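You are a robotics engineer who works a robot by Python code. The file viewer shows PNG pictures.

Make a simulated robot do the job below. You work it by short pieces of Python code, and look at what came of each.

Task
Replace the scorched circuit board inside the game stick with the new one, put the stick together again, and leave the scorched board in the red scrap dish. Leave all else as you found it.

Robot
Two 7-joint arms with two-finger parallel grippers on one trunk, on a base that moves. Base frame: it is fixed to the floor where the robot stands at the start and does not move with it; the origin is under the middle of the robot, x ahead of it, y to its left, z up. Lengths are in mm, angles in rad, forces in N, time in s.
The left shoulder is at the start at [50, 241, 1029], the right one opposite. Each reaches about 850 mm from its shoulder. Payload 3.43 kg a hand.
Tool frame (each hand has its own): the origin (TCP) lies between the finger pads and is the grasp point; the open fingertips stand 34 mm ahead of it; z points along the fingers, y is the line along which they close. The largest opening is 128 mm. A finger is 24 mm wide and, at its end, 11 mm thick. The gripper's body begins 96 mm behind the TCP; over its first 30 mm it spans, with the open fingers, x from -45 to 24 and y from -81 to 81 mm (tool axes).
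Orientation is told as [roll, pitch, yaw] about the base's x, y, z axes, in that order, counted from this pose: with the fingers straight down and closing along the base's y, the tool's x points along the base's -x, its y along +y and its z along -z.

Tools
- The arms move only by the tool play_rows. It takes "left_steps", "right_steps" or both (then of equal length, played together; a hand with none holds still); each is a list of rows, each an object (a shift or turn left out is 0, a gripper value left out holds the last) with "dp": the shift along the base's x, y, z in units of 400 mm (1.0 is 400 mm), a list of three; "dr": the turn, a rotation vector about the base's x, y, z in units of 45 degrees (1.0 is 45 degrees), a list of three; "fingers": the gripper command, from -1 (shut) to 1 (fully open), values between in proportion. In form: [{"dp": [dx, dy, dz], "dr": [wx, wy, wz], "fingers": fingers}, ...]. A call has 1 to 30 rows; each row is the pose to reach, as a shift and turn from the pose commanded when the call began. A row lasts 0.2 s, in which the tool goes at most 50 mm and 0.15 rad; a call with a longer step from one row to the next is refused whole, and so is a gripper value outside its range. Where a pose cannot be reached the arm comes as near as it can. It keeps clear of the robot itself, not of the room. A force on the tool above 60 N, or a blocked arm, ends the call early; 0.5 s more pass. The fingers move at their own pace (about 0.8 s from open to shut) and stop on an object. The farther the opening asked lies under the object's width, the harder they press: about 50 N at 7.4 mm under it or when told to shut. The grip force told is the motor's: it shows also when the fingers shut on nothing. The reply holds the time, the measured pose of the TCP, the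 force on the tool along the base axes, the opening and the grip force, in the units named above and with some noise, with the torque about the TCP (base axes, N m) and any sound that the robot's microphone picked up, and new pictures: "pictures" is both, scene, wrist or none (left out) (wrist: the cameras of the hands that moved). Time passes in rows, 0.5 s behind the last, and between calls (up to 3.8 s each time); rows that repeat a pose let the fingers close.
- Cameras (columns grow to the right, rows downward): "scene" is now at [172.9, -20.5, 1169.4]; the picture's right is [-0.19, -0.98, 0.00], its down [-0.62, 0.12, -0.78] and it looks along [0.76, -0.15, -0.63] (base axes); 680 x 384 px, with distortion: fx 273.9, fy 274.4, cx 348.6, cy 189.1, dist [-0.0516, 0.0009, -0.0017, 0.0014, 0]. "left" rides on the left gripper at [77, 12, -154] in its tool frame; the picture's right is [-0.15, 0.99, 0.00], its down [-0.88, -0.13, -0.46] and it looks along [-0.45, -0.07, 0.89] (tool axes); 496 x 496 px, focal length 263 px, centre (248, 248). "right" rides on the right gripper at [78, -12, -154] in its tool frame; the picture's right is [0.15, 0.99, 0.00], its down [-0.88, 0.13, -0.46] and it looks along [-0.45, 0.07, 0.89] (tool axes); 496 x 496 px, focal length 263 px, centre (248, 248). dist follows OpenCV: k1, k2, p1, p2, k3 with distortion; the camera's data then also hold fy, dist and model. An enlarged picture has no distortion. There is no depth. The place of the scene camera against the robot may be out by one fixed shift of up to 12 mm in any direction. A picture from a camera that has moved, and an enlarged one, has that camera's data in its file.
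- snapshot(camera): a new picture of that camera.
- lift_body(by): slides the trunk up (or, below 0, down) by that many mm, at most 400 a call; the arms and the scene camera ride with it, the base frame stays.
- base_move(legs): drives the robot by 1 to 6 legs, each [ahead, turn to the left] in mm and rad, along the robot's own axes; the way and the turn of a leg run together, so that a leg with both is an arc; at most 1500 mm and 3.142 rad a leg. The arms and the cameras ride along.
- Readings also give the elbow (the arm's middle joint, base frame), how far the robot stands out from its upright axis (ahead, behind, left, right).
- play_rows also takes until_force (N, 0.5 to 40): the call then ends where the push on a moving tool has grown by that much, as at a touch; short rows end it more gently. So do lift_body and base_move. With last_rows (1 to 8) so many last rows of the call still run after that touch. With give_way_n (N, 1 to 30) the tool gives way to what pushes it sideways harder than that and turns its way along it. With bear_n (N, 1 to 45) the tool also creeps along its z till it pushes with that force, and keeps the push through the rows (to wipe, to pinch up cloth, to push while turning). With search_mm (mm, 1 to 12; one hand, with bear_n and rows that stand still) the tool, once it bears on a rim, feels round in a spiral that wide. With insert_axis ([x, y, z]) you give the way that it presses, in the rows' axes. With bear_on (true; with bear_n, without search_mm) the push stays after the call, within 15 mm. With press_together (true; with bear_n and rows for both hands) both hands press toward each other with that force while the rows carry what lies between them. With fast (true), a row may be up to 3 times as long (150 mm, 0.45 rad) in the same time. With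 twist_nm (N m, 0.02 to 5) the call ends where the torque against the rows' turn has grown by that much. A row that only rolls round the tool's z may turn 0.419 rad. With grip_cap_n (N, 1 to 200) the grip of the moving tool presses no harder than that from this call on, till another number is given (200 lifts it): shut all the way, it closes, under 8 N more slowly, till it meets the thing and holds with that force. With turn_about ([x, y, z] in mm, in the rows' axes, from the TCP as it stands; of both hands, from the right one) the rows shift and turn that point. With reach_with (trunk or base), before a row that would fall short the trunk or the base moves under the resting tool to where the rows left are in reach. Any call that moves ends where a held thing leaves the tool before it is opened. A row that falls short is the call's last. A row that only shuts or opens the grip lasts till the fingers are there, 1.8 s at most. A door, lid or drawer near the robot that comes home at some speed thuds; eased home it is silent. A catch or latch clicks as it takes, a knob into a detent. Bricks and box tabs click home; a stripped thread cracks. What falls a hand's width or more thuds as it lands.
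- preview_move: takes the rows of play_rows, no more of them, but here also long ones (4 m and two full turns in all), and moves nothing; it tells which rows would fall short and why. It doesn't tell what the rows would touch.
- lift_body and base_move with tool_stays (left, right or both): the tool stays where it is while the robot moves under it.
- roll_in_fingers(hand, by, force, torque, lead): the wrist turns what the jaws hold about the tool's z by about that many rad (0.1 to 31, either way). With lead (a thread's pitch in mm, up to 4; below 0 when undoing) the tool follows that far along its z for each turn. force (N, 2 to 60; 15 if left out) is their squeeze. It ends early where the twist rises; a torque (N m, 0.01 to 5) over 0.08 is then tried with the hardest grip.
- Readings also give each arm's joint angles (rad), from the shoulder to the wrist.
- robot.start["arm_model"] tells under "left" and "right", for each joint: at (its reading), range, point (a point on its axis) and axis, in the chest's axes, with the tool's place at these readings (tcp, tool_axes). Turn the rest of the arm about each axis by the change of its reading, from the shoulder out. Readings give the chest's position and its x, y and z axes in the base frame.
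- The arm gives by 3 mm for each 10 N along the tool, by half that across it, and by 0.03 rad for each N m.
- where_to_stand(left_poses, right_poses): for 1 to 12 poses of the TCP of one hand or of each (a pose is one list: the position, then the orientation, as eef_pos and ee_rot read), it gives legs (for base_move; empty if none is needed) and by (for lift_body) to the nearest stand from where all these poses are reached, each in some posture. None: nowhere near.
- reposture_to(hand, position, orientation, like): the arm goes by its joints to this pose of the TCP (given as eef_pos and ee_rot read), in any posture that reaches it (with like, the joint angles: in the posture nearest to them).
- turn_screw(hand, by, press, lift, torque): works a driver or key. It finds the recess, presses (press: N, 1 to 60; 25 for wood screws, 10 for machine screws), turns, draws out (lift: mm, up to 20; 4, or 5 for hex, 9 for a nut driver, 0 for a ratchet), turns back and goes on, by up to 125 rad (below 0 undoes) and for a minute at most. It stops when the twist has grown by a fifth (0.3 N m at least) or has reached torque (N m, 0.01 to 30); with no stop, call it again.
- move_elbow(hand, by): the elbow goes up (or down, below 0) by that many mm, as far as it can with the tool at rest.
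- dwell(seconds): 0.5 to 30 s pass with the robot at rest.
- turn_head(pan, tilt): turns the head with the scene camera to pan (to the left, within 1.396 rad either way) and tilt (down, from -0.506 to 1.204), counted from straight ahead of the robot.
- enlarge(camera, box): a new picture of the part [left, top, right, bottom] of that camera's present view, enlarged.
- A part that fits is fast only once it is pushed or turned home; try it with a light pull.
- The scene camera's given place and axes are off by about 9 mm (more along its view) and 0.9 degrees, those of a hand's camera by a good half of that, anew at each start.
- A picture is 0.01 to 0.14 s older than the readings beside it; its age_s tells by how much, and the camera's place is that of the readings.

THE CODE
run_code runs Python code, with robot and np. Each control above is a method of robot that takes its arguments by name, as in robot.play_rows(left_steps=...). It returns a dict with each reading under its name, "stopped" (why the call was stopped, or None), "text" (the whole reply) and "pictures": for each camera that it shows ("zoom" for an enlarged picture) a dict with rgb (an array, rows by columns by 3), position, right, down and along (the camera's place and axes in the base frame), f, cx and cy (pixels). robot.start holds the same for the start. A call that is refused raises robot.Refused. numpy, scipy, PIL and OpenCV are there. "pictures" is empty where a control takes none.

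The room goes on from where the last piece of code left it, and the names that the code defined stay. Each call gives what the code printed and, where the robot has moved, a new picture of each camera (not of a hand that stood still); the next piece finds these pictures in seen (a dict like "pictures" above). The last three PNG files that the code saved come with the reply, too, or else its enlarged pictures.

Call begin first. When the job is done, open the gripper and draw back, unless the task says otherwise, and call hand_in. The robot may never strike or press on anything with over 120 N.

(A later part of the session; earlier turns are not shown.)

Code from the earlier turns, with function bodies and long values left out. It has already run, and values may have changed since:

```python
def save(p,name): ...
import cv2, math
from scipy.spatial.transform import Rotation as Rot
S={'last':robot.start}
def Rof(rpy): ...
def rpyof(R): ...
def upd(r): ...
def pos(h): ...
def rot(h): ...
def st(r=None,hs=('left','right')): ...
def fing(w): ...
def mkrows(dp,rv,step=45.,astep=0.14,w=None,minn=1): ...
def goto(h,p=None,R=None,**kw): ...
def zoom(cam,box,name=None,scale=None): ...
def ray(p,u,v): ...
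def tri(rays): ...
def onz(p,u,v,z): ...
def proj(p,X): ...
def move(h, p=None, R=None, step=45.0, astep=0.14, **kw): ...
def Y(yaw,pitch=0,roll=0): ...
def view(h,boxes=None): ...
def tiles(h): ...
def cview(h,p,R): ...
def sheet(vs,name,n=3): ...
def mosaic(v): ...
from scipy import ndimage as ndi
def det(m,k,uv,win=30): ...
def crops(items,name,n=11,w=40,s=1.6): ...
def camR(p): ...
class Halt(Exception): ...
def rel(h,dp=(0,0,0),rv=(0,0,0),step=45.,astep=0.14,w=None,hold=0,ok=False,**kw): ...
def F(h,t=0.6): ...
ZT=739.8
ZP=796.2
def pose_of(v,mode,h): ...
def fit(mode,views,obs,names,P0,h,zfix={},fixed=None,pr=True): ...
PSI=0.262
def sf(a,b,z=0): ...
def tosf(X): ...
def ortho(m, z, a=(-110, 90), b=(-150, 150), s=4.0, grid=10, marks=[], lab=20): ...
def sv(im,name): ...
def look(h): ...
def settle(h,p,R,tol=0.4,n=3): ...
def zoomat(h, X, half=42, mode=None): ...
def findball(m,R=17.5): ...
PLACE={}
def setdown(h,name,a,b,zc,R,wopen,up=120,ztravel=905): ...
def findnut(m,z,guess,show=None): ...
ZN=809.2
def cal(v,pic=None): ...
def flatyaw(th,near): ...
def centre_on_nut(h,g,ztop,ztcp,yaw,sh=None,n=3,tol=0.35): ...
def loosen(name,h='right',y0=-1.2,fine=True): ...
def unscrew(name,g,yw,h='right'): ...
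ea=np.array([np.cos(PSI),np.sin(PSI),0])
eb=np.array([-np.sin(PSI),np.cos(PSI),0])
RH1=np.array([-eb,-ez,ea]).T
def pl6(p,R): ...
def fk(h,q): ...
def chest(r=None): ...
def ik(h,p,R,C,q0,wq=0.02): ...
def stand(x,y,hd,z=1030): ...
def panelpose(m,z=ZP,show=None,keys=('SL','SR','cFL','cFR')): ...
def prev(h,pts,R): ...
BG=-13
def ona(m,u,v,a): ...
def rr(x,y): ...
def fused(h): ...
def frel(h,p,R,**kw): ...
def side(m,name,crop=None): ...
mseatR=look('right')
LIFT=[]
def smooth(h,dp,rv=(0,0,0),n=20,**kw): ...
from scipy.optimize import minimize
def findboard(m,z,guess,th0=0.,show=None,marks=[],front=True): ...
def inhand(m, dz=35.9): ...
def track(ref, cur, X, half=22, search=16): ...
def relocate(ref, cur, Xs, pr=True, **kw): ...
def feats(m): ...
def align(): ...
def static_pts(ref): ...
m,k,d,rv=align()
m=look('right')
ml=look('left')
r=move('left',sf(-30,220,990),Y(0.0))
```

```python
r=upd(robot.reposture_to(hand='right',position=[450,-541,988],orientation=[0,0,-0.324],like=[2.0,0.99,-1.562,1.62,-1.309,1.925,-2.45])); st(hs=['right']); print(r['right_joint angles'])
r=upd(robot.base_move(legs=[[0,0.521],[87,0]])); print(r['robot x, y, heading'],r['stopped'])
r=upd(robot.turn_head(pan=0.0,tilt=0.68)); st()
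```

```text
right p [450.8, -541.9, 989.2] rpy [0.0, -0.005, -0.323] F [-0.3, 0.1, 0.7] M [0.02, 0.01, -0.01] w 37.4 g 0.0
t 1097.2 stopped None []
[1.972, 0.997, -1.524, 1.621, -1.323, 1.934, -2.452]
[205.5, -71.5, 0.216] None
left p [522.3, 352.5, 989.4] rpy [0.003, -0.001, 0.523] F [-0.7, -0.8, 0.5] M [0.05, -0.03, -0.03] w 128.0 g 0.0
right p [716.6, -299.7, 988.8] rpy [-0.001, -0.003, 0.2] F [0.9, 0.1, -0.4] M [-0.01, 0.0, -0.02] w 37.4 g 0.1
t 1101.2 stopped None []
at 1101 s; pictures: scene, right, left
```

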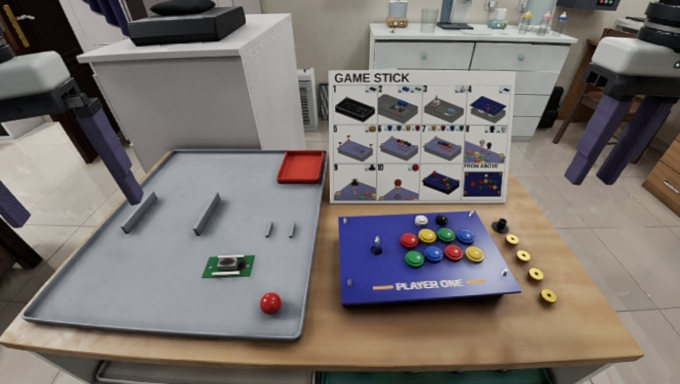

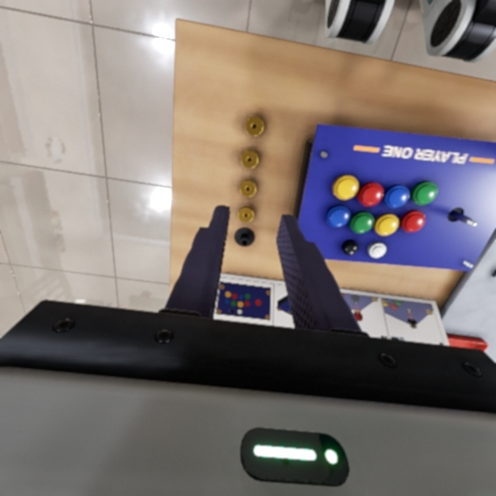

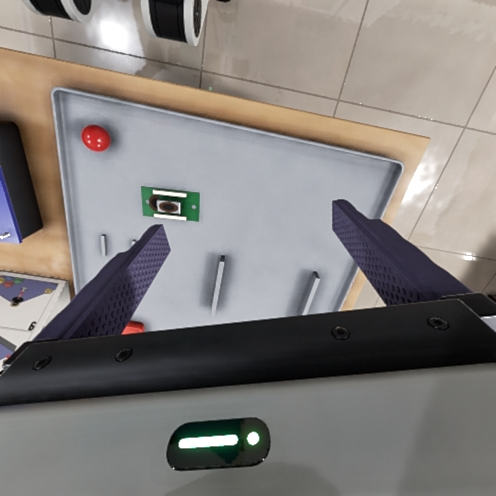

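```python
ZNT=ZT+13
def picknut(name,h='right',y0=0.2):
    g=PLACE[name][0].copy(); g[2]=ZNT
    r=move(h,[pos(h)[0],pos(h)[1],max(905,pos(h)[2])],None,step=25)
    r=move(h,g+[0,0,150],Y(y0),w=38)
    r=move(h,g+[0,0,50],Y(y0),step=25)
    m=zoomat(h,g); n=findnut(m,ZNT,g); print(name,n['c'],n['hole'],n['th'])
    if np.linalg.norm(n['c']-tosf(g)[:2])>4: raise Halt('nut moved?')
    yw=flatyaw(n['th'],y0)
    r=rel(h,sf(*n['c'],777.5)-m['tcp'],Rot.from_matrix(Y(yw)@m['Rt'].T).as_rotvec(),step=6)
    f=centre_on_nut(h,g,ZNT,776.5,yw,None,n=3,tol=0.5)
    r=rel(h,w=0,grip_cap_n=20,hold=5); print('grip',r[h+'_gripper_width'],F(h)[0])
    r=rel(h,[0,0,15],step=3); 
    r=rel(h,[0,0,115],step=25)
    return nutinhand(h)
def nutinhand(h='right',show=None):
    m=zoomat(h,pos(h)-[0,0,23.5]); k=inhand(m,23.5); f=findnut(k,0,sf(0,0,0),show)
    print('in hand',f['c'],'hole',f['hole'],'r %.2f'%f['r'],'th %.3f'%f['th'])
    return f
def findstud(m,z,guess,show=None,r0=2.0):
    a0,b0=guess; s=12.; Rw=12
    im=ortho(m,z,a=(a0-Rw,a0+Rw),b=(b0-Rw,b0+Rw),s=s,grid=0); f=cv2.GaussianBlur(im.astype(float),(0,0),1.2)
    gx=np.gradient(f,axis=1); gy=np.gradient(f,axis=0); th=np.linspace(0,2*np.pi,48,endpoint=False)
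    def score(x):
        v=0
        yy=(a0+Rw-(x[0]+r0*np.cos(th)))*s-.5; xx=(b0+Rw-(x[1]+r0*np.sin(th)))*s-.5
        for c in range(3): v=v+(ndi.map_coordinates(gy[...,c],[yy,xx],order=1)*np.cos(th)+ndi.map_coordinates(gx[...,c],[yy,xx],order=1)*np.sin(th))**2
        # the flat top is even inside
        yi=(a0+Rw-(x[0]+0.6*r0*np.cos(th)))*s-.5; xi=(b0+Rw-(x[1]+0.6*r0*np.sin(th)))*s-.5
        ins=ndi.map_coordinates(f[...,1],[yi,xi],order=1)
        return -np.mean(v**0.25)+0.08*ins.std()
    G=[(a0+i,b0+j) for i in np.arange(-2.6,2.7,0.2) for j in np.arange(-2.6,2.7,0.2)]
    x=min(G,key=score); x=minimize(score,x,method='Nelder-Mead',options=dict(initial_simplex=np.array([x,np.add(x,[.1,0]),np.add(x,[0,.1])]))).x
    if show is not None: show.append(ortho(m,z,a=(a0-Rw,a0+Rw),b=(b0-Rw,b0+Rw),s=s,grid=0,marks=[(x[0],x[1],r0)]))
    return x
STUD={'FR':(-67.9,-126.5),'BR':(67.4,-126.6),'BL':(67.5,125.5),'FL':(-68.4,125.5)}
fh=picknut('FR')
name='FR'; YN=0.6
r=move('right',sf(*STUD[name],905),Y(YN)); r=move('right',sf(*STUD[name],890),Y(YN))
sh=[]; m=zoomat('right',sf(*STUD[name],806.2)); x=findstud(m,806.2,STUD[name],sh); print('stud',x,tosf(m['tcp']))
sv(sh[0],'a.png'); save(m,'b.png')
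```

```text
FR [ -92.25 -215.4 ] [ -92.2  -215.33] 0.3560192046307558
  nut [ -90.04 -215.26] r 11.79 err [ 1.51 -0.48 -0.62] [-4.39 -4.62 -0.61]
  nut [ -90.86 -214.56] r 11.82 err [-0.41 -0.56  0.55] [0.75 2.24 0.46]
  hole disagrees [ -89.55 -215.41]
  nut [ -90.33 -214.71] r 11.65 err [-0.05 -0.56  0.18] [0.44 1.32 0.48]
  hole disagrees [ -89.55 -215.41]
grip 23.3 [-0.3  0.2  0.1]
in hand [-0.06 -0.55] hole [0. 0.] r 11.97 th 0.517
stud [ -68.77 -126.3 ] [ -67.07 -127.28  890.32]
at 1114 s; pictures: scene, right, a.png, b.png
```

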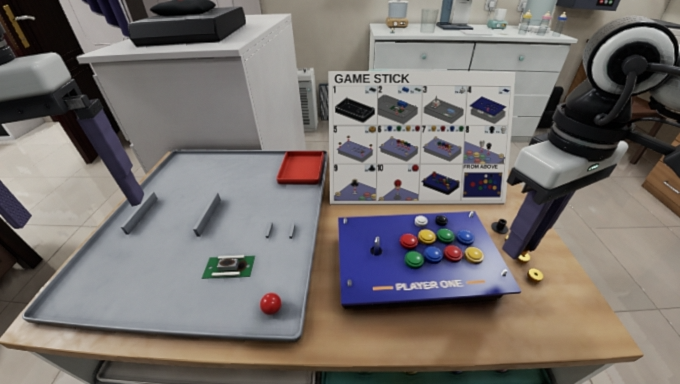

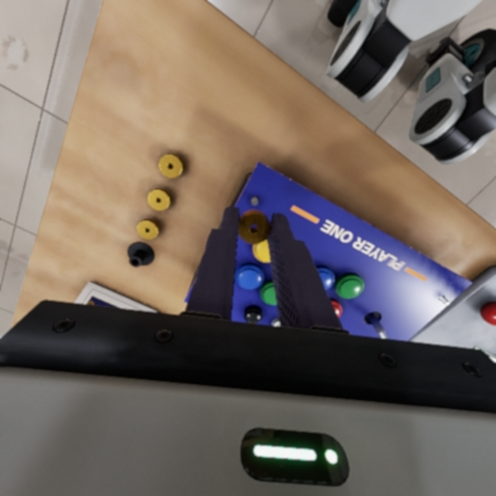

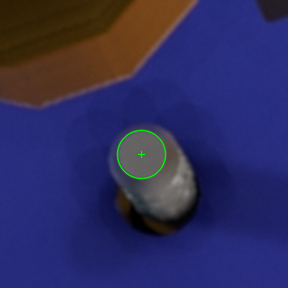

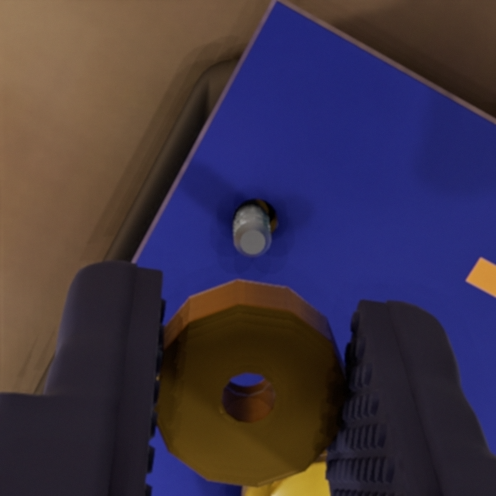

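```python
sh=[]; fh=nutinhand('right',sh)
def tooloff(c,yaw): # in-hand offset (given at yaw PSI, as a,b) in the base frame at this yaw
    return Rot.from_euler('z',yaw-PSI).apply(c[0]*ea+c[1]*eb)
xs=0.6*x+0.4*np.array(STUD[name])
tgt=sf(*xs,846)-tooloff(fh['c'],YN)
r=rel('right',tgt-m['tcp'],Rot.from_matrix(Y(YN)@m['Rt'].T).as_rotvec(),step=8)
t,Rt=fused('right'); print(tosf(t),tosf(tgt),Rot.from_matrix(Y(YN)@Rt.T).as_rotvec()*1000)
e=(tgt-t)*[0.5,0.5,0]
r=rel('right',e); 
r=rel('right',[0,0,-13],step=0.5,until_force=2.5); print(r['stopped'] is not None,F('right',1))
t,Rt=fused('right'); print(tosf(t))
m=zoomat('right',sf(*xs,812)); sv(np.hstack([m['rgb'][:440],sh[0]]),'a.png')
```

```text
in hand [-0.15 -0.45] hole [-0.64 -1.8 ] r 12.06 th 0.008
[ -68.32 -126.65  846.09] [ -68.43 -125.9   846.  ] [2.73 3.94 4.05]
True (array([0.3, 1.6, 0.5]), array([ 0.05,  0.  , -0.01]))
[ -68.26 -125.49  836.69]
at 1121 s; pictures: scene, right, a.png
```

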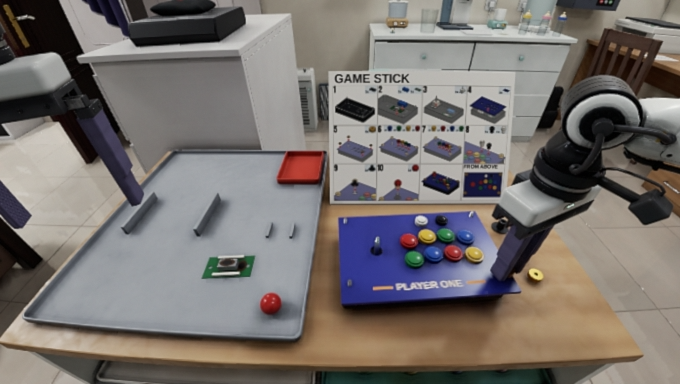

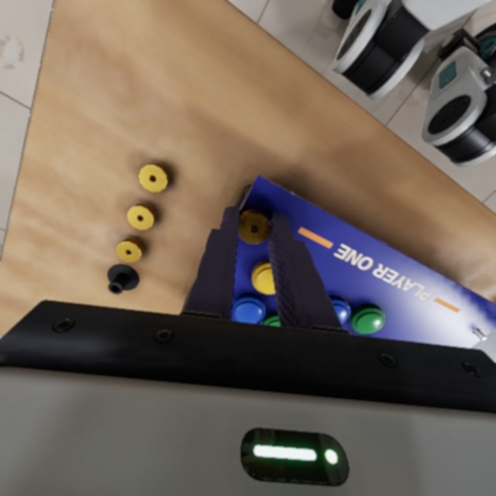

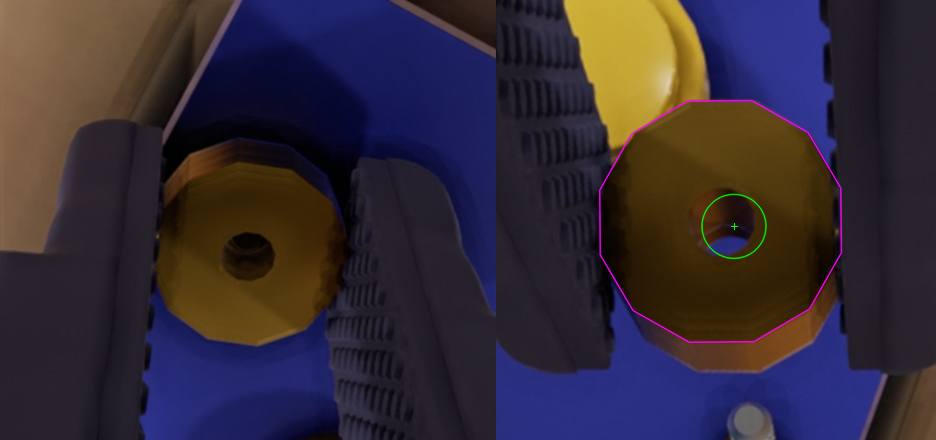

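```python
print(S['last']['right_joint angles'])
for i in range(3):
    r=rel('right',[0,0,0],[0,0,-np.pi/2],astep=0.14,bear_n=3,twist_nm=0.25); st(hs=['right'])
    if r['stopped']: break
t,Rt=fused('right'); print(tosf(t))
r=rel('right',[0,0,2.5],step=0.25,until_force=5); print(r['stopped'],F('right',1)); t,Rt=fused('right'); print(tosf(t))
m=zoomat('right',sf(*xs,812)); save(m,'a.png')
```

```text
[1.691, 0.997, -1.604, 2.014, -1.485, 1.604, -2.506]
right p [658.8, -223.8, 836.5] rpy [-0.005, 0.0, -0.975] F [-0.2, -1.1, 3.1] M [0.04, -0.03, 0.04] w 23.3 g 19.7
t 1123.8 stopped None ["right joints allow a turn about the tool's z of: [3.84, -1.92]"]
right p [658.2, -224.4, 836.1] rpy [-0.003, -0.001, -2.552] F [-0.4, 0.3, 2.2] M [-0.03, 0.0, 0.01] w 23.3 g 20.2
t 1126.7 stopped None ["right joints allow a turn about the tool's z of: [2.269, -3.491]"]
right p [658.1, -224.3, 835.9] rpy [-0.004, -0.001, 2.167] F [-0.5, 0.3, 0.0] M [0.0, 0.01, 0.03] w 23.3 g 19.5
t 1129.5 stopped None ["right joints allow a turn about the tool's z of: [0.698, -5.061]"]
[ -69.22 -125.67  836.27]
stopped in row 9 (right hand): the force on the tool changed by as much as was asked; the commanded pose now lies on the row's line, as far along as the tool got (array([ 0.2,  0.1, -1.2]), array([ 0.  ,  0.04, -0.05]))
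[ -69.2  -125.68  836.27]
at 1133 s; pictures: scene, right, a.png
```

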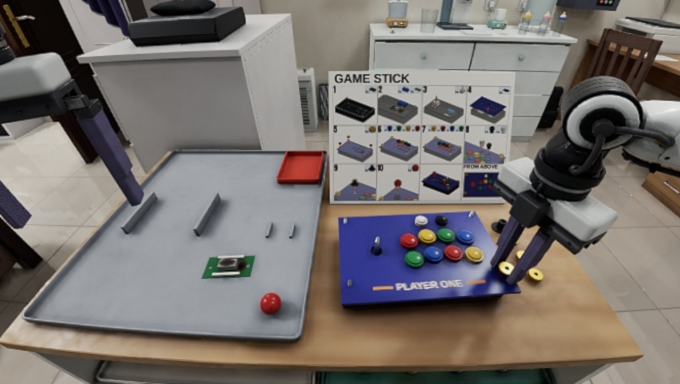

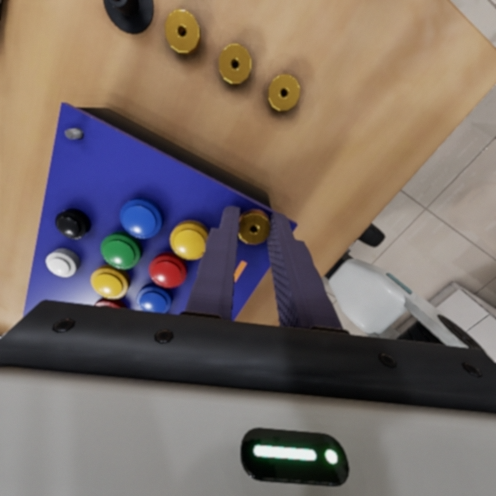

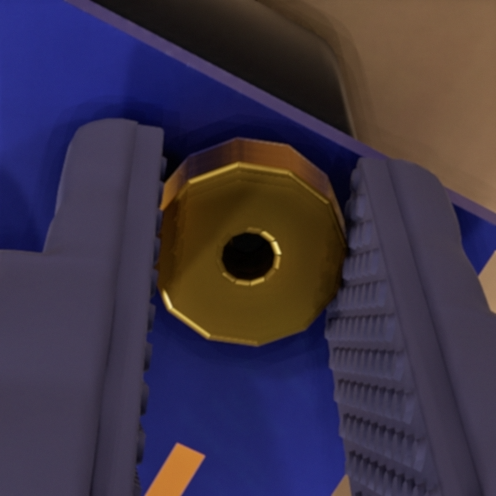

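```python
def unwind(h,ang,w):
    rel(h,w=w,hold=2)
    return rel(h,[0,0,0],[0,0,ang],astep=0.14) if ang<=4.0 else (rel(h,[0,0,0],[0,0,ang/2],astep=0.14),rel(h,[0,0,0],[0,0,ang/2],astep=0.14))[1]
def yawof(h): return rpyof(rot(h))[2]
def stroke(h,g,ztop,ztcp,ang,tw=0.12,cap=20,astep=0.14,y0=0.6):
    m=zoomat(h,g); f=findnut(m,ztop,g); yw=flatyaw(f['th'],yawof(h))
    if np.linalg.norm(f['c']-tosf(g)[:2])>2.5: raise Halt('fit off %s'%f)
    c=sf(*f['c'],ztcp)-tooloff((0,-0.45),yw)
    rel(h,(c-m['tcp'])*[0.8,0.8,0.6],Rot.from_matrix(Y(yw)@m['Rt'].T).as_rotvec()*[0.7,0.7,1])
    r=rel(h,w=0,grip_cap_n=cap,hold=4); done=0
    n=int(np.ceil(ang/(np.pi/2)-1e-6))
    for i in range(n):
        y1=yawof(h)
        r=rel(h,[0,0,-ang/n/6.283],[0,0,-ang/n],astep=astep,twist_nm=tw)
        done+=(y1-yawof(h)+0.3)%(2*np.pi)-0.3
        if r['stopped']: break
    print('stroke %.2f'%done,'stop' if r['stopped'] else '', tosf(pos(h)),r[h+'_ft_force'],r[h+'_moment'],r[h+'_gripper_width'],[l for l in r['text'].split('\n') if 'sound' in l or 'heard' in l or 'microphone' in l])
    return done,bool(r['stopped'])
g=sf(*xs,ZN); tot=4.712; last=4.712
for k in range(3):
    unwind('right',last,36)
    rise=max(0,(25.3-tot)/6.283)
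    last,stp=stroke('right',g,ZN+rise,832.7+rise,4.712); tot+=last
    if stp: break
print(tot)
m=zoomat('right',sf(*xs,812)); save(m,'a.png')
```

```text
stroke 4.71  [ -69.98 -127.37  836.  ] [3.6, 1.0, 0.2] [0.02, -0.09, 0.05] 23.5 []
stroke 4.72  [ -68.87 -126.32  833.9 ] [3.6, 0.7, -0.4] [-0.02, 0.03, -0.01] 23.7 []
stroke 4.71  [ -69.39 -126.7   833.4 ] [-1.1, 2.7, 2.5] [0.02, 0.01, 0.03] 23.6 []
18.851555921538758
at 1191 s; pictures: scene, a.png
```

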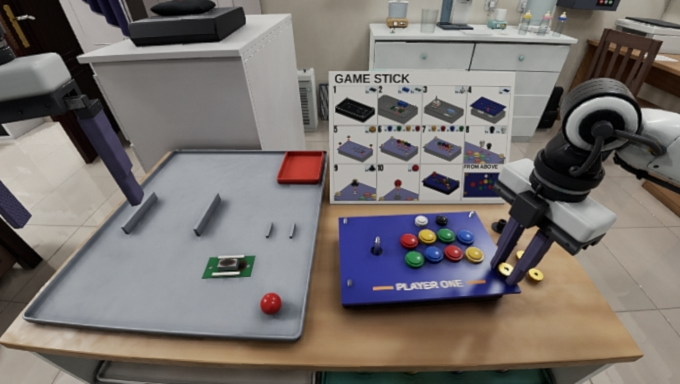

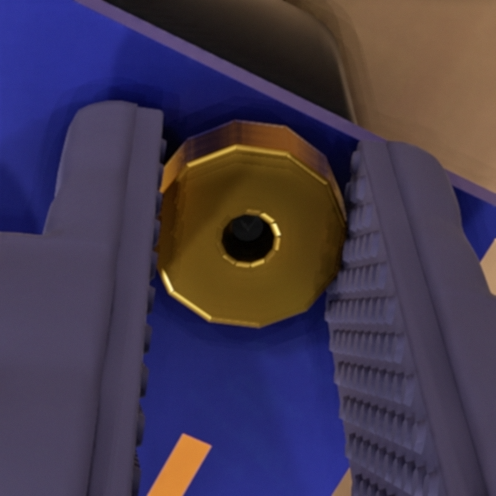

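```python
unwind('right',last,36)
rise=max(0,(25.3-tot)/6.283)
last,stp=stroke('right',g,ZN+rise,832.7+rise,4.189); tot+=last
def meanM(h,n=4):
    return np.mean([upd(robot.dwell(seconds=0.5))[h+'_moment'][2] for i in range(n)])
if not stp:
    unwind('right',last,36)
    last,stp=stroke('right',g,ZN+.3,833,0.1,cap=30); tot+=last
    for i in range(30):
        y1=yawof('right'); r=rel('right',[0,0,-0.02],[0,0,-0.12],astep=0.06,twist_nm=0.15); dd=(y1-yawof('right')+0.3)%(2*np.pi)-0.3; tot+=dd; last+=dd
        mm=meanM('right',2)
        print('%.2f'%tot,r['right_moment'][2],'%.3f'%mm,r['right_ft_force'],bool(r['stopped']))
        if r['stopped'] or (r['right_moment'][2]+2*mm)/3>0.11: break
m=zoomat('right',sf(*xs,812)); save(m,'a.png')
```

```text
stroke 4.19  [ -68.19 -126.09  834.1 ] [-1.0, -0.4, 0.4] [0.0, 0.08, 0.02] 24.0 []
stroke 0.10  [ -68.12 -126.63  833.4 ] [1.6, 1.2, -0.1] [-0.04, 0.04, 0.03] 23.6 []
23.26 0.02 0.010 [0.6, -0.6, 0.1] False
23.39 0.03 0.000 [0.1, -0.1, 0.2] False
23.50 0.04 0.010 [0.2, -0.4, 0.2] False
23.62 0.03 -0.005 [-0.5, 0.5, 0.5] False
23.74 0.0 -0.010 [0.3, -0.7, 0.9] False
23.86 0.05 0.030 [2.4, 1.0, -0.9] False
23.98 -0.01 0.005 [3.1, -1.6, 1.0] False
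24.11 0.03 0.015 [3.7, -2.7, 0.1] False
24.22 0.0 0.005 [0.7, 0.5, -0.5] False
24.34 0.0 0.000 [0.1, -2.4, -0.5] False
24.46 0.02 0.015 [0.2, -2.3, -0.3] False
24.58 0.07 0.030 [0.5, -3.1, -0.5] False
24.70 -0.02 -0.025 [0.3, -3.7, -0.1] False
24.82 0.07 0.030 [1.3, -5.3, -0.5] False
24.94 0.09 0.060 [0.8, -3.9, 0.1] False
25.05 0.11 0.035 [0.9, -4.0, 0.3] False
25.17 0.13 0.070 [1.1, -3.2, 1.2] False
25.28 0.13 0.065 [-1.3, -2.7, 1.0] False
25.39 0.16 0.075 [-1.1, -4.0, 1.5] False
25.51 0.17 0.100 [-1.4, -5.5, 1.7] False
at 1253 s; pictures: scene, right, a.png
```

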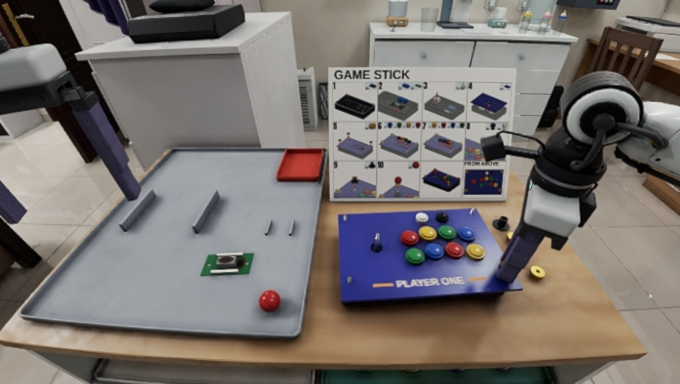

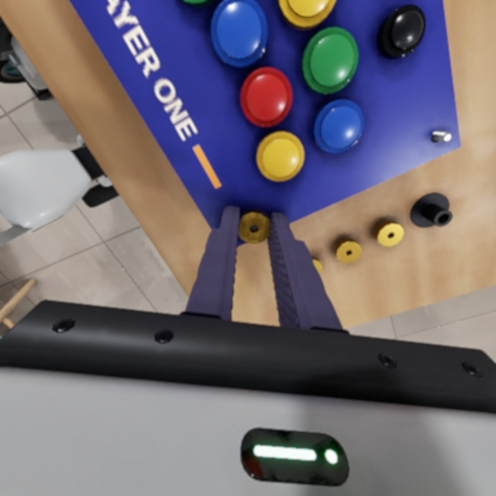

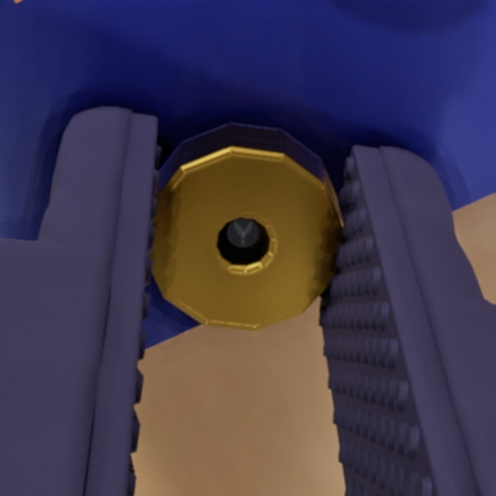

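```python
unwind('right',2.094,36)
last,stp=stroke('right',g,ZN,832.7,0.06,cap=35,astep=0.03,tw=0.25)
r=rel('right',[0,0,0],[0,0,-0.06],astep=0.03,twist_nm=0.2); print(r['right_moment'],r['right_ft_force'],meanM('right',2),r['stopped'])
r=rel('right',w=36,hold=3)
sh=[]; m=zoomat('right',g); print(findnut(m,ZN,g,sh)); 
r=rel('right',[0,0,75],step=15)
zoom('scene',[476,240,536,290],'b.png'); sv(np.hstack([m['rgb'][:440],sh[0]]),'a.png')
```

```text
stroke 0.05  [ -68.37 -126.77  832.7 ] [-2.6, -0.6, -0.7] [-0.02, 0.02, 0.21] 23.4 []
[0.01, 0.02, 0.2] [-2.8, -3.3, 0.4] 0.09 None
{'hole': array([ -68.  , -126.66]), 'hr': np.float64(3.1619793682174566), 'c': array([ -67.97, -126.71]), 'th': np.float64(0.34063877572543677), 'r': np.float64(12.09500976475933)}
at 1266 s; pictures: scene, right, b.png, a.png
```

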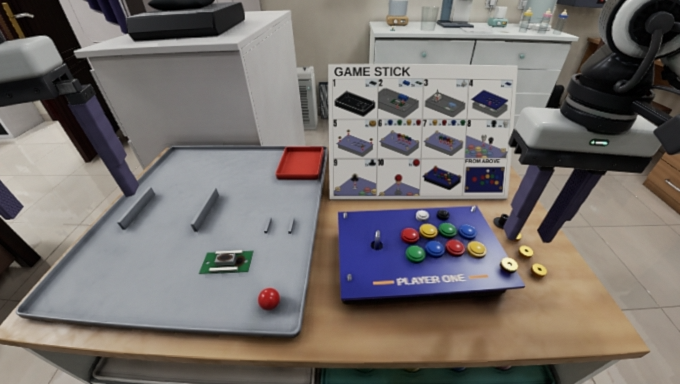

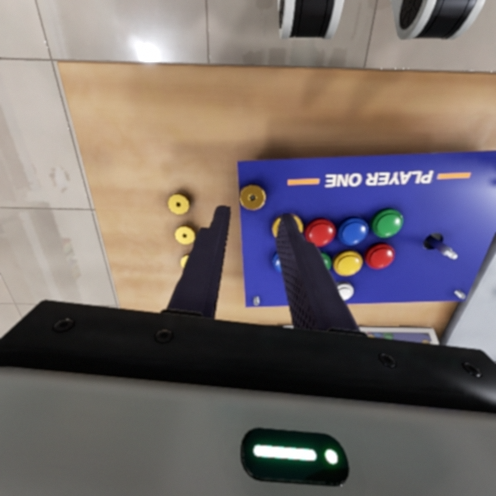

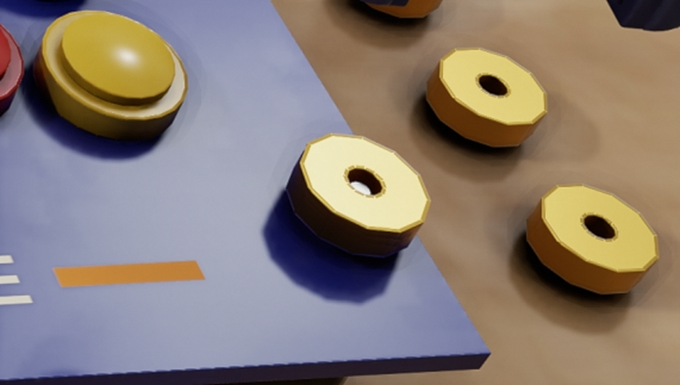

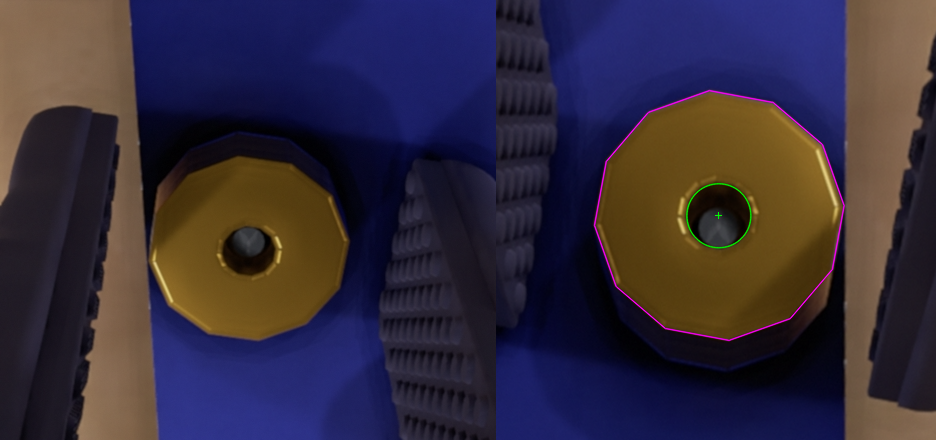

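```python
def putnut(name,src,YN=0.6):
    h='right'
    fh=picknut(src)
    if np.linalg.norm(fh['c'])>1.6: raise Halt('nut off centre in hand')
    r=move(h,sf(*STUD[name],905),Y(YN)); r=move(h,sf(*STUD[name],890),Y(YN)); print(r['right_joint angles'],[l for l in r['text'].split('\n') if 'allow' in l])
    sh=[]; m=zoomat(h,sf(*STUD[name],806.2)); x=findstud(m,806.2,STUD[name],sh); print('stud',x)
    if np.linalg.norm(x-STUD[name])>2.2: sv(sh[0],'a.png'); raise Halt('stud?')
    xs=0.6*x+0.4*np.array(STUD[name])
    tgt=sf(*xs,846)-tooloff(fh['c'],YN)
    r=rel(h,tgt-m['tcp'],Rot.from_matrix(Y(YN)@m['Rt'].T).as_rotvec(),step=8)
    t,Rt=fused(h); r=rel(h,(tgt-t)*[0.5,0.5,0],0.5*Rot.from_matrix(Y(YN)@Rt.T).as_rotvec())
    r=rel(h,[0,0,-13],step=0.5,until_force=2.5); t,Rt=fused(h); print('touch',r['stopped'] is not None,tosf(t),F(h,1)[0])
    sv(np.hstack([zoomat(h,sf(*xs,812))['rgb'][:288],sh[0]]),'a.png')
    if not r['stopped'] or t[2]>839.3: raise Halt('not on the thread')
    return xs
def startthread(h='right'):
    for i in range(3):
        r=rel(h,[0,0,0],[0,0,-np.pi/2],astep=0.14,bear_n=3,twist_nm=0.25); print('  start',tosf(pos(h)),r[h+'_ft_force'],r[h+'_moment'],r['stopped'])
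        if r['stopped']: raise Halt('start')
    r=rel(h,[0,0,2.5],step=0.25,until_force=4); print('pull holds',r['stopped'] is not None,tosf(pos(h)))
    if not r['stopped']: raise Halt('not engaged')
def rundown(xs,h='right'):
    g=sf(*xs,ZN); tot=4.712; last=4.712
    for ang in (4.712,4.712,4.712,4.712):
        unwind(h,last,36)
        rise=max(0,(25.3-tot)/6.283)
        last,stp=stroke(h,g,ZN+rise,832.9+rise,ang); tot+=last
        if stp: break
    unwind(h,np.round(last/(np.pi/6))*np.pi/6 if last<3 else 3.1416,36)
    last,stp=stroke(h,g,ZN+.3,833,0.6,cap=35,astep=0.1,tw=0.15); tot+=last
    hist=[]
    for i in range(22):
        y1=yawof(h); r=rel(h,[0,0,-0.02],[0,0,-0.12],astep=0.06,twist_nm=0.22); dd=(y1-yawof(h)+0.3)%(2*np.pi)-0.3; tot+=dd; last+=dd
        hist.append((round(float(tot),2),r[h+'_moment'][2]))
        if r['stopped'] or (len(hist)>1 and hist[-1][1]+hist[-2][1]>0.33): break
    print(hist,r['stopped'],r[h+'_ft_force'])
    r=rel(h,w=36,hold=3)
    sh=[]; m=zoomat(h,g); print(findnut(m,ZN,g,sh)); sv(np.hstack([m['rgb'][:440],sh[0]]),'b.png')
    r=rel(h,[0,0,75],step=15)
    y=yawof(h); y=y-2*np.pi if y>1.2 else y
    r=rel(h,[0,0,0],[0,0,0.2-y]); print(r['right_joint angles'])
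xs=putnut('BL','BL')
startthread()
```

```text
BL [  -7.33 -216.67] [  -6.31 -216.46] 0.44587551167498435
  nut [  -4.17 -215.32] r 11.67 err [ 1.97  2.18 -1.55] [-4.95  3.23 -0.48]
  hole disagrees [  -5.29 -215.85]
  nut [  -4.51 -216.43] r 11.95 err [ 0.24 -0.18 -0.58] [-3.71  1.97 -1.01]
  hole disagrees [  -5.29 -215.85]
grip 23.5 [0.5 0.7 0.1]
in hand [ 0.02 -0.63] hole [0. 0.] r 11.95 th 0.069
[1.712, 0.005, -1.463, 0.986, -1.506, 1.742, -2.532] ["right joints allow a turn about the tool's z of: [5.585, -0.349]"]
stud [ 67.19 126.2 ]
touch True [ 66.99 125.56 839.35] [ 0.3 -0.5 -0.5]
Traceback (most recent call last):
  File "code86", line 43, in <module>
    xs=putnut('BL','BL')
  File "code86", line 15, in putnut
    if not r['stopped'] or t[2]>839.3: raise Halt('not on the thread')
                                       ^^^^^^^^^^^^^^^^^^^^^^^^^^^^^^^
Halt: not on the thread
at 1286 s; pictures: scene, right, a.png
```

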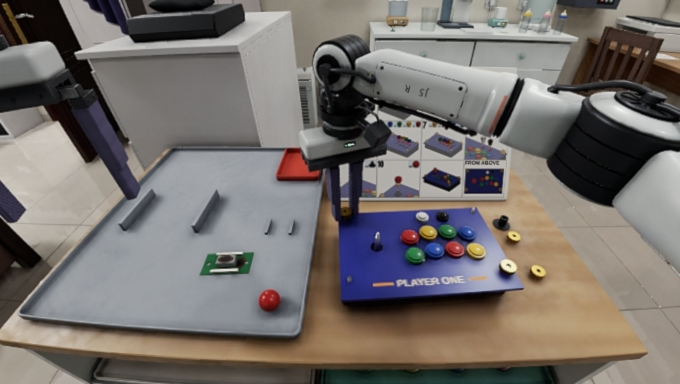

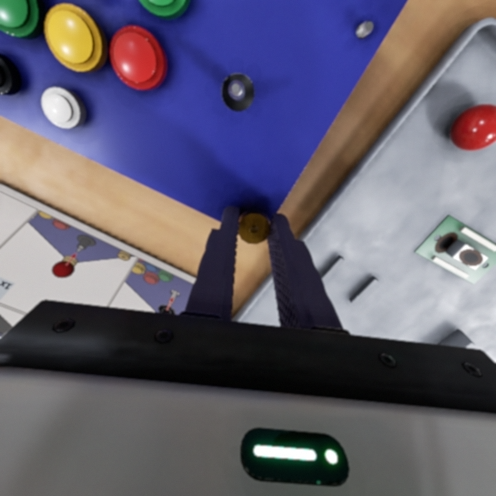

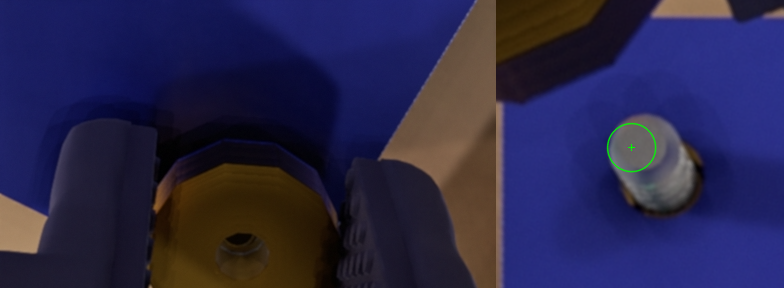

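```python
r=rel('right',[0,0,-5],step=0.3,until_force=4); t,Rt=fused('right'); print('touch',r['stopped'] is not None,tosf(t),F('right',1),Rot.from_matrix(Y(0.6)@Rt.T).as_rotvec()*1000)
sh=[]; fh=nutinhand('right',sh); sv(sh[0],'a.png')
```

```text
touch True [ 66.93 126.09 837.5 ] (array([2.3, 0. , 0.3]), array([ 0.01, -0.09, -0.01])) [ 0.35 -1.36  2.6 ]
in hand [-0.12 -0.59] hole [-1.01 -0.88] r 12.03 th 0.063
at 1290 s; pictures: scene, a.png
```

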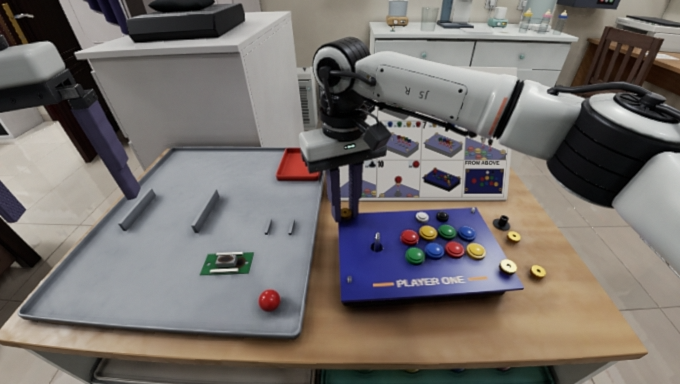

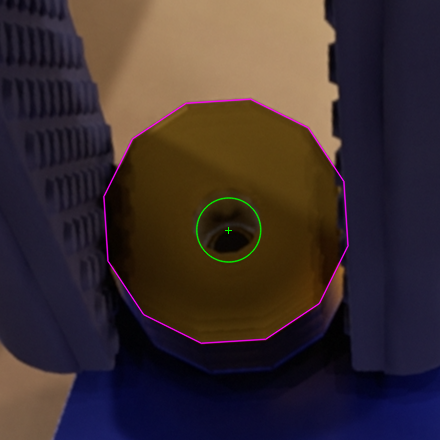

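```python
def rundown(xs,h='right'):
    g=sf(*xs,ZN); tot=4.712; last=4.712
    for ang in (4.712,4.712,4.712,4.712):
        unwind(h,last,36)
        rise=max(0,(25.3-tot)/6.283)
        last,stp=stroke(h,g,ZN+rise,832.9+rise,ang); tot+=last
        if stp: break
    unwind(h,np.round(last/(np.pi/6))*np.pi/6 if last<4.1 else 4.189,36)
    last,stp=stroke(h,g,ZN+.3,833,0.6,cap=35,astep=0.1,tw=0.15); tot+=last
    hist=[]
    for i in range(22):
        y1=yawof(h); r=rel(h,[0,0,-0.02],[0,0,-0.12],astep=0.06,twist_nm=0.22); dd=(y1-yawof(h)+0.3)%(2*np.pi)-0.3; tot+=dd; last+=dd
        hist.append((round(float(tot),2),r[h+'_moment'][2]))
        if r['stopped'] or (len(hist)>1 and hist[-1][1]+hist[-2][1]>0.33): break
    print(hist,r['stopped'],r[h+'_ft_force'])
    r=rel(h,w=36,hold=3)
    sh=[]; m=zoomat(h,g); print(findnut(m,ZN,g,sh)); sv(np.hstack([m['rgb'][:440],sh[0]]),'b.png')
    r=rel(h,[0,0,75],step=15)
    y=yawof(h); y=y-2*np.pi if y>1.2 else y
    r=unwind(h,0.2-y,38); print(r['right_joint angles'])
xs=np.array([67.3,125.8])
r=rel('right',[0.4,0,0])
startthread()
rundown(xs)
```

```text
start [ 66.72 126.8  837.8 ] [1.2, 0.2, 1.3] [0.01, 0.04, 0.03] None
  start [ 66.91 126.74 837.6 ] [1.2, 0.1, 2.7] [0.01, -0.01, 0.03] None
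  start [ 66.39 125.95 837.5 ] [1.2, -2.1, 0.5] [0.05, -0.02, 0.03] None
pull holds True [ 66.49 125.93 837.5 ]
stroke 4.71  [ 67.4  124.33 837.4 ] [0.6, 0.0, -0.1] [0.01, 0.03, 0.02] 23.5 []
stroke 4.71  [ 67.74 126.73 833.8 ] [0.1, 0.7, -0.3] [0.01, 0.02, 0.04] 23.5 []
stroke 4.72  [ 68.06 126.02 834.3 ] [-0.3, 0.5, 0.5] [0.05, -0.02, 0.04] 23.8 []
stroke 4.71  [ 66.67 125.46 832.4 ] [-1.0, 3.1, 1.2] [0.2, 0.03, 0.04] 23.9 []
stroke 0.60  [ 65.88 125.99 833.1 ] [-0.6, -0.1, 0.4] [0.06, 0.0, -0.01] 23.4 []
[(24.28, 0.03), (24.4, 0.02), (24.53, 0.05), (24.64, 0.04), (24.76, 0.04), (24.88, 0.08), (25.01, 0.12), (25.12, 0.09), (25.24, 0.14), (25.36, 0.12), (25.48, 0.14), (25.6, 0.14), (25.72, 0.21)] None [0.1, -0.4, 0.6]
{'hole': array([ 66.77, 126.26]), 'hr': np.float64(3.0309113011211988), 'c': array([ 66.68, 126.1 ]), 'th': np.float64(0.31768424503777515), 'r': np.float64(12.1440995672538)}
[1.747, 0.005, -1.435, 0.979, -1.499, 1.78, -2.135]
at 1409 s; pictures: scene, right, b.png
```

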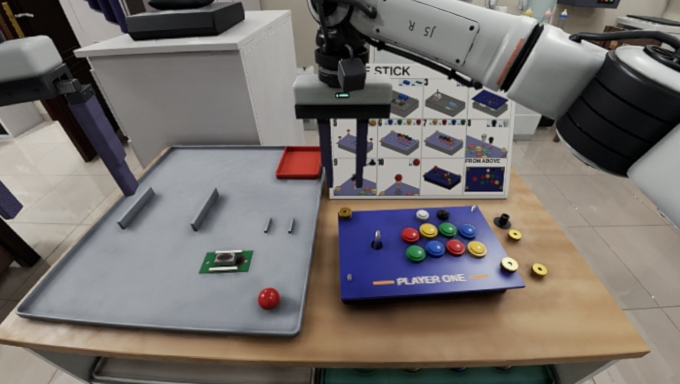

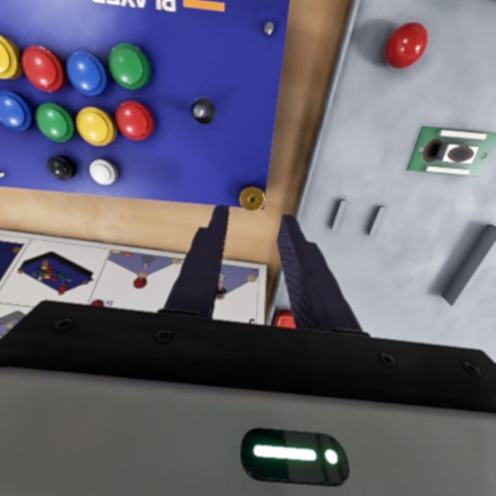

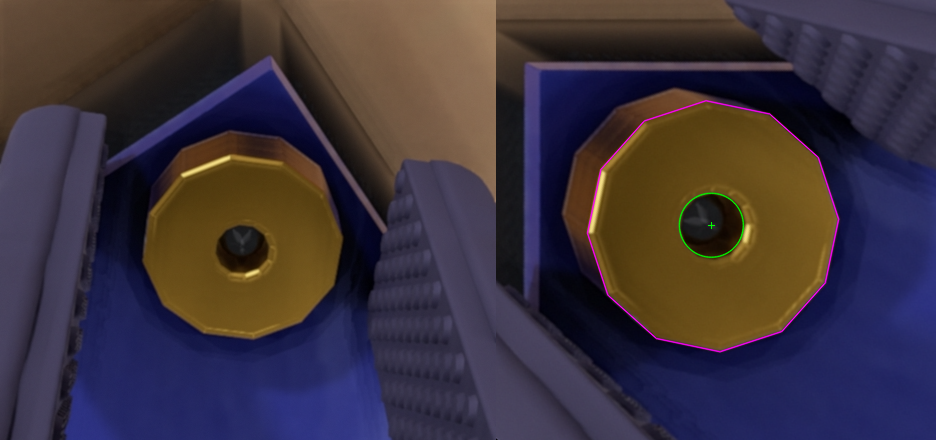

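```python
def putnut(name,src,YN=0.6):
    h='right'
    fh=picknut(src)
    if np.linalg.norm(fh['c'])>1.6: raise Halt('nut off centre in hand')
    r=move(h,sf(*STUD[name],905),Y(YN)); r=move(h,sf(*STUD[name],890),Y(YN)); print(r['right_joint angles'],[l for l in r['text'].split('\n') if 'allow' in l])
    sh=[]; m=zoomat(h,sf(*STUD[name],806.2)); x=findstud(m,806.2,STUD[name],sh); print('stud',x)
    if np.linalg.norm(x-STUD[name])>2.2: sv(sh[0],'a.png'); raise Halt('stud?')
    xs=0.6*x+0.4*np.array(STUD[name])
    tgt=sf(*xs,846)-tooloff(fh['c'],YN)
    r=rel(h,tgt-m['tcp'],Rot.from_matrix(Y(YN)@m['Rt'].T).as_rotvec(),step=8)
    t,Rt=fused(h); r=rel(h,(tgt-t)*[0.5,0.5,0],0.5*Rot.from_matrix(Y(YN)@Rt.T).as_rotvec())
    r=rel(h,[0,0,-13],step=0.5,until_force=2.5); t,Rt=fused(h); print('touch',r['stopped'] is not None,tosf(t),F(h,1)[0])
    if t[2]<841:
        r=rel(h,[0,0,-5],step=0.3,until_force=4); t,Rt=fused(h); print('touch',r['stopped'] is not None,tosf(t),F(h,1)[0])
    sv(np.hstack([zoomat(h,sf(*xs,812))['rgb'][:288],sh[0]]),'a.png')
    if not r['stopped'] or t[2]>839.0: raise Halt('not on the thread')
    return xs
xs=putnut('BR','BR',YN=0.5)
startthread()
rundown(xs)
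```

```text
BR [ -49.8  -217.39] [ -49.55 -217.42] 0.5091920684823511
  nut [ -46.59 -216.94] r 11.95 err [-0.26  2.21 -2.61] [-2.41 -0.3   1.56]
  nut [ -46.61 -216.75] r 11.89 err [0.91 0.07 0.17] [ 1.73 -2.16  0.11]
  nut [ -46.52 -217.38] r 11.98 err [ 0.4   0.12 -0.69] [ 1.39 -1.52  1.54]
grip 23.6 [-0.4  0.1 -0.4]
in hand [ 0.03 -0.55] hole [0. 0.] r 12.02 th 0.001
[1.691, 0.649, -1.436, 1.335, -1.524, 1.789, -2.726] ["right joints allow a turn about the tool's z of: [5.76, -0.175]"]
stud [  67.86 -126.82]
touch True [  68.39 -126.1   836.24] [-0.2  0.5  0.5]
touch True [  68.41 -126.09  836.26] [-0.4  0.3  0.2]
  start [  67.37 -127.14  836.3 ] [1.6, -1.1, 2.9] [0.0, 0.0, 0.02] None
  start [  67.01 -126.94  835.7 ] [-2.8, 0.8, 1.3] [-0.02, -0.04, 0.05] None
  start [  67.3 -126.6  835.4] [-3.8, 2.2, 1.7] [-0.01, 0.02, 0.04] None
pull holds False [  67.3 -126.6  835.4]
Traceback (most recent call last):
  File "code89", line 20, in <module>
    startthread()
    ~~~~~~~~~~~^^
  File "code86", line 22, in startthread
    if not r['stopped']: raise Halt('not engaged')
                         ^^^^^^^^^^^^^^^^^^^^^^^^^
Halt: not engaged
at 1445 s; pictures: scene, right, a.png
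```

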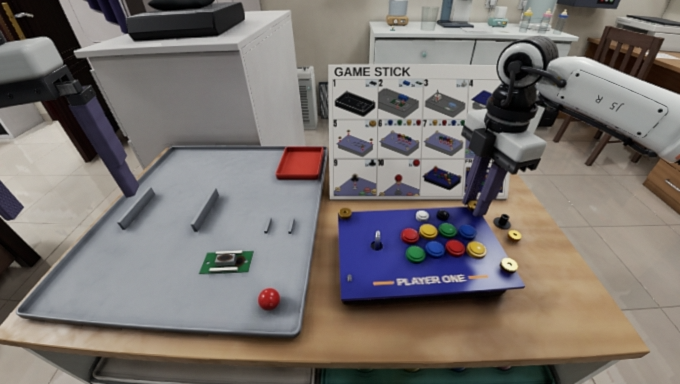

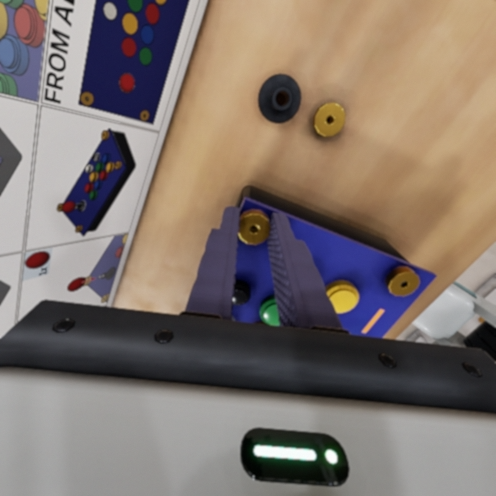

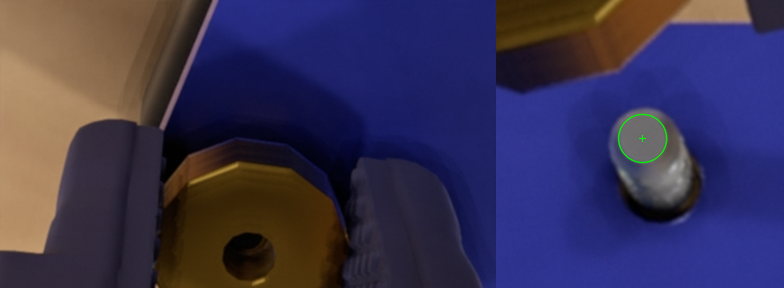

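```python
print(S['last']['right_ft_force'],F('right',1))
r=rel('right',[0,0,1.5],step=0.25,until_force=3); print(r['stopped'] is not None,tosf(pos('right')),r['right_ft_force'],F('right',1))
save(zoomat('right',sf(*STUD['BR'],812)),'a.png')
```

```text
[-1.2, 2.2, -2.4] (array([-0.2,  3.3, -1.9]), array([ 0.04, -0.06, -0.01]))
True [  67.3 -126.6  835.4] [-1.0, 0.2, 0.2] (array([-2.6,  1. ,  0.5]), array([ 0.05, -0.02, -0.01]))
at 1448 s; pictures: scene, a.png
```

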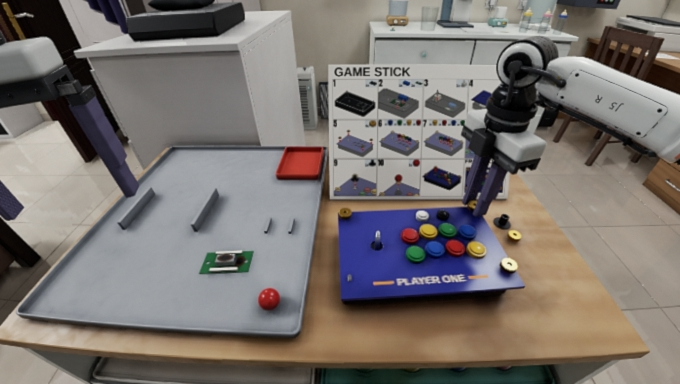

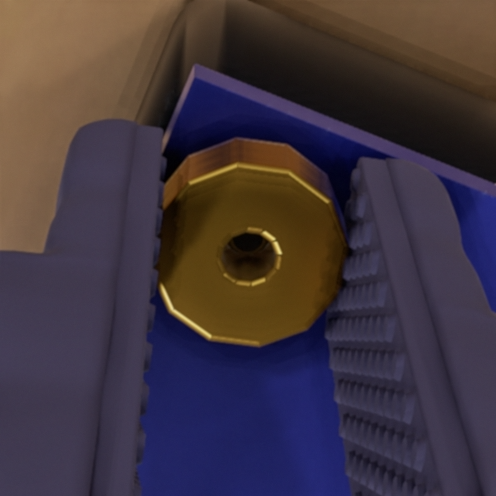

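```python
def startthread(h='right'):
    for i in range(3):
        r=rel(h,[0,0,0],[0,0,-np.pi/2],astep=0.14,bear_n=3,twist_nm=0.25); print('  start',tosf(pos(h)),r[h+'_ft_force'],r[h+'_moment'],r['stopped'])
        if r['stopped']: raise Halt('start')
    z0=pos(h)[2]
    r=rel(h,[0,0,3.5],step=0.25,until_force=4); print('pull holds',r['stopped'] is not None,tosf(pos(h)),r[h+'_ft_force'])
    if not r['stopped'] and pos(h)[2]-z0>0.8: raise Halt('not engaged')
rundown(np.array([67.6,-126.7]))
```

```text
stroke 4.72  [  66.3  -125.71  835.9 ] [-0.4, 2.8, 0.3] [0.02, 0.04, -0.02] 23.5 []
stroke 4.72  [  68.19 -127.15  834.  ] [2.9, 2.3, 1.1] [0.03, 0.03, 0.01] 23.3 []
stroke 4.72  [  67.14 -126.04  834.4 ] [-0.2, 0.4, -0.2] [0.0, -0.04, 0.01] 23.6 []
stroke 4.71  [  67.59 -127.09  832.7 ] [-3.1, 0.3, 0.2] [0.02, -0.07, 0.0] 23.4 []
stroke 0.60  [  66.16 -125.47  834.  ] [1.0, -0.3, 1.0] [-0.01, 0.02, 0.03] 23.4 []
[(24.3, 0.02), (24.41, 0.01), (24.53, 0.0), (24.65, 0.06), (24.77, 0.03), (24.9, 0.09), (25.02, 0.08), (25.14, 0.09), (25.25, 0.09), (25.37, 0.15), (25.49, 0.17), (25.61, 0.16), (25.73, 0.2)] None [-0.1, 0.0, -0.4]
{'hole': array([  66.21, -125.35]), 'hr': np.float64(3.0721146015976344), 'c': array([  66.07, -125.05]), 'th': np.float64(0.17733921671676767), 'r': np.float64(11.894908983984642)}
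[1.676, 0.642, -1.412, 1.325, -1.538, 1.808, -2.44]
at 1555 s; pictures: scene, right, b.png
```

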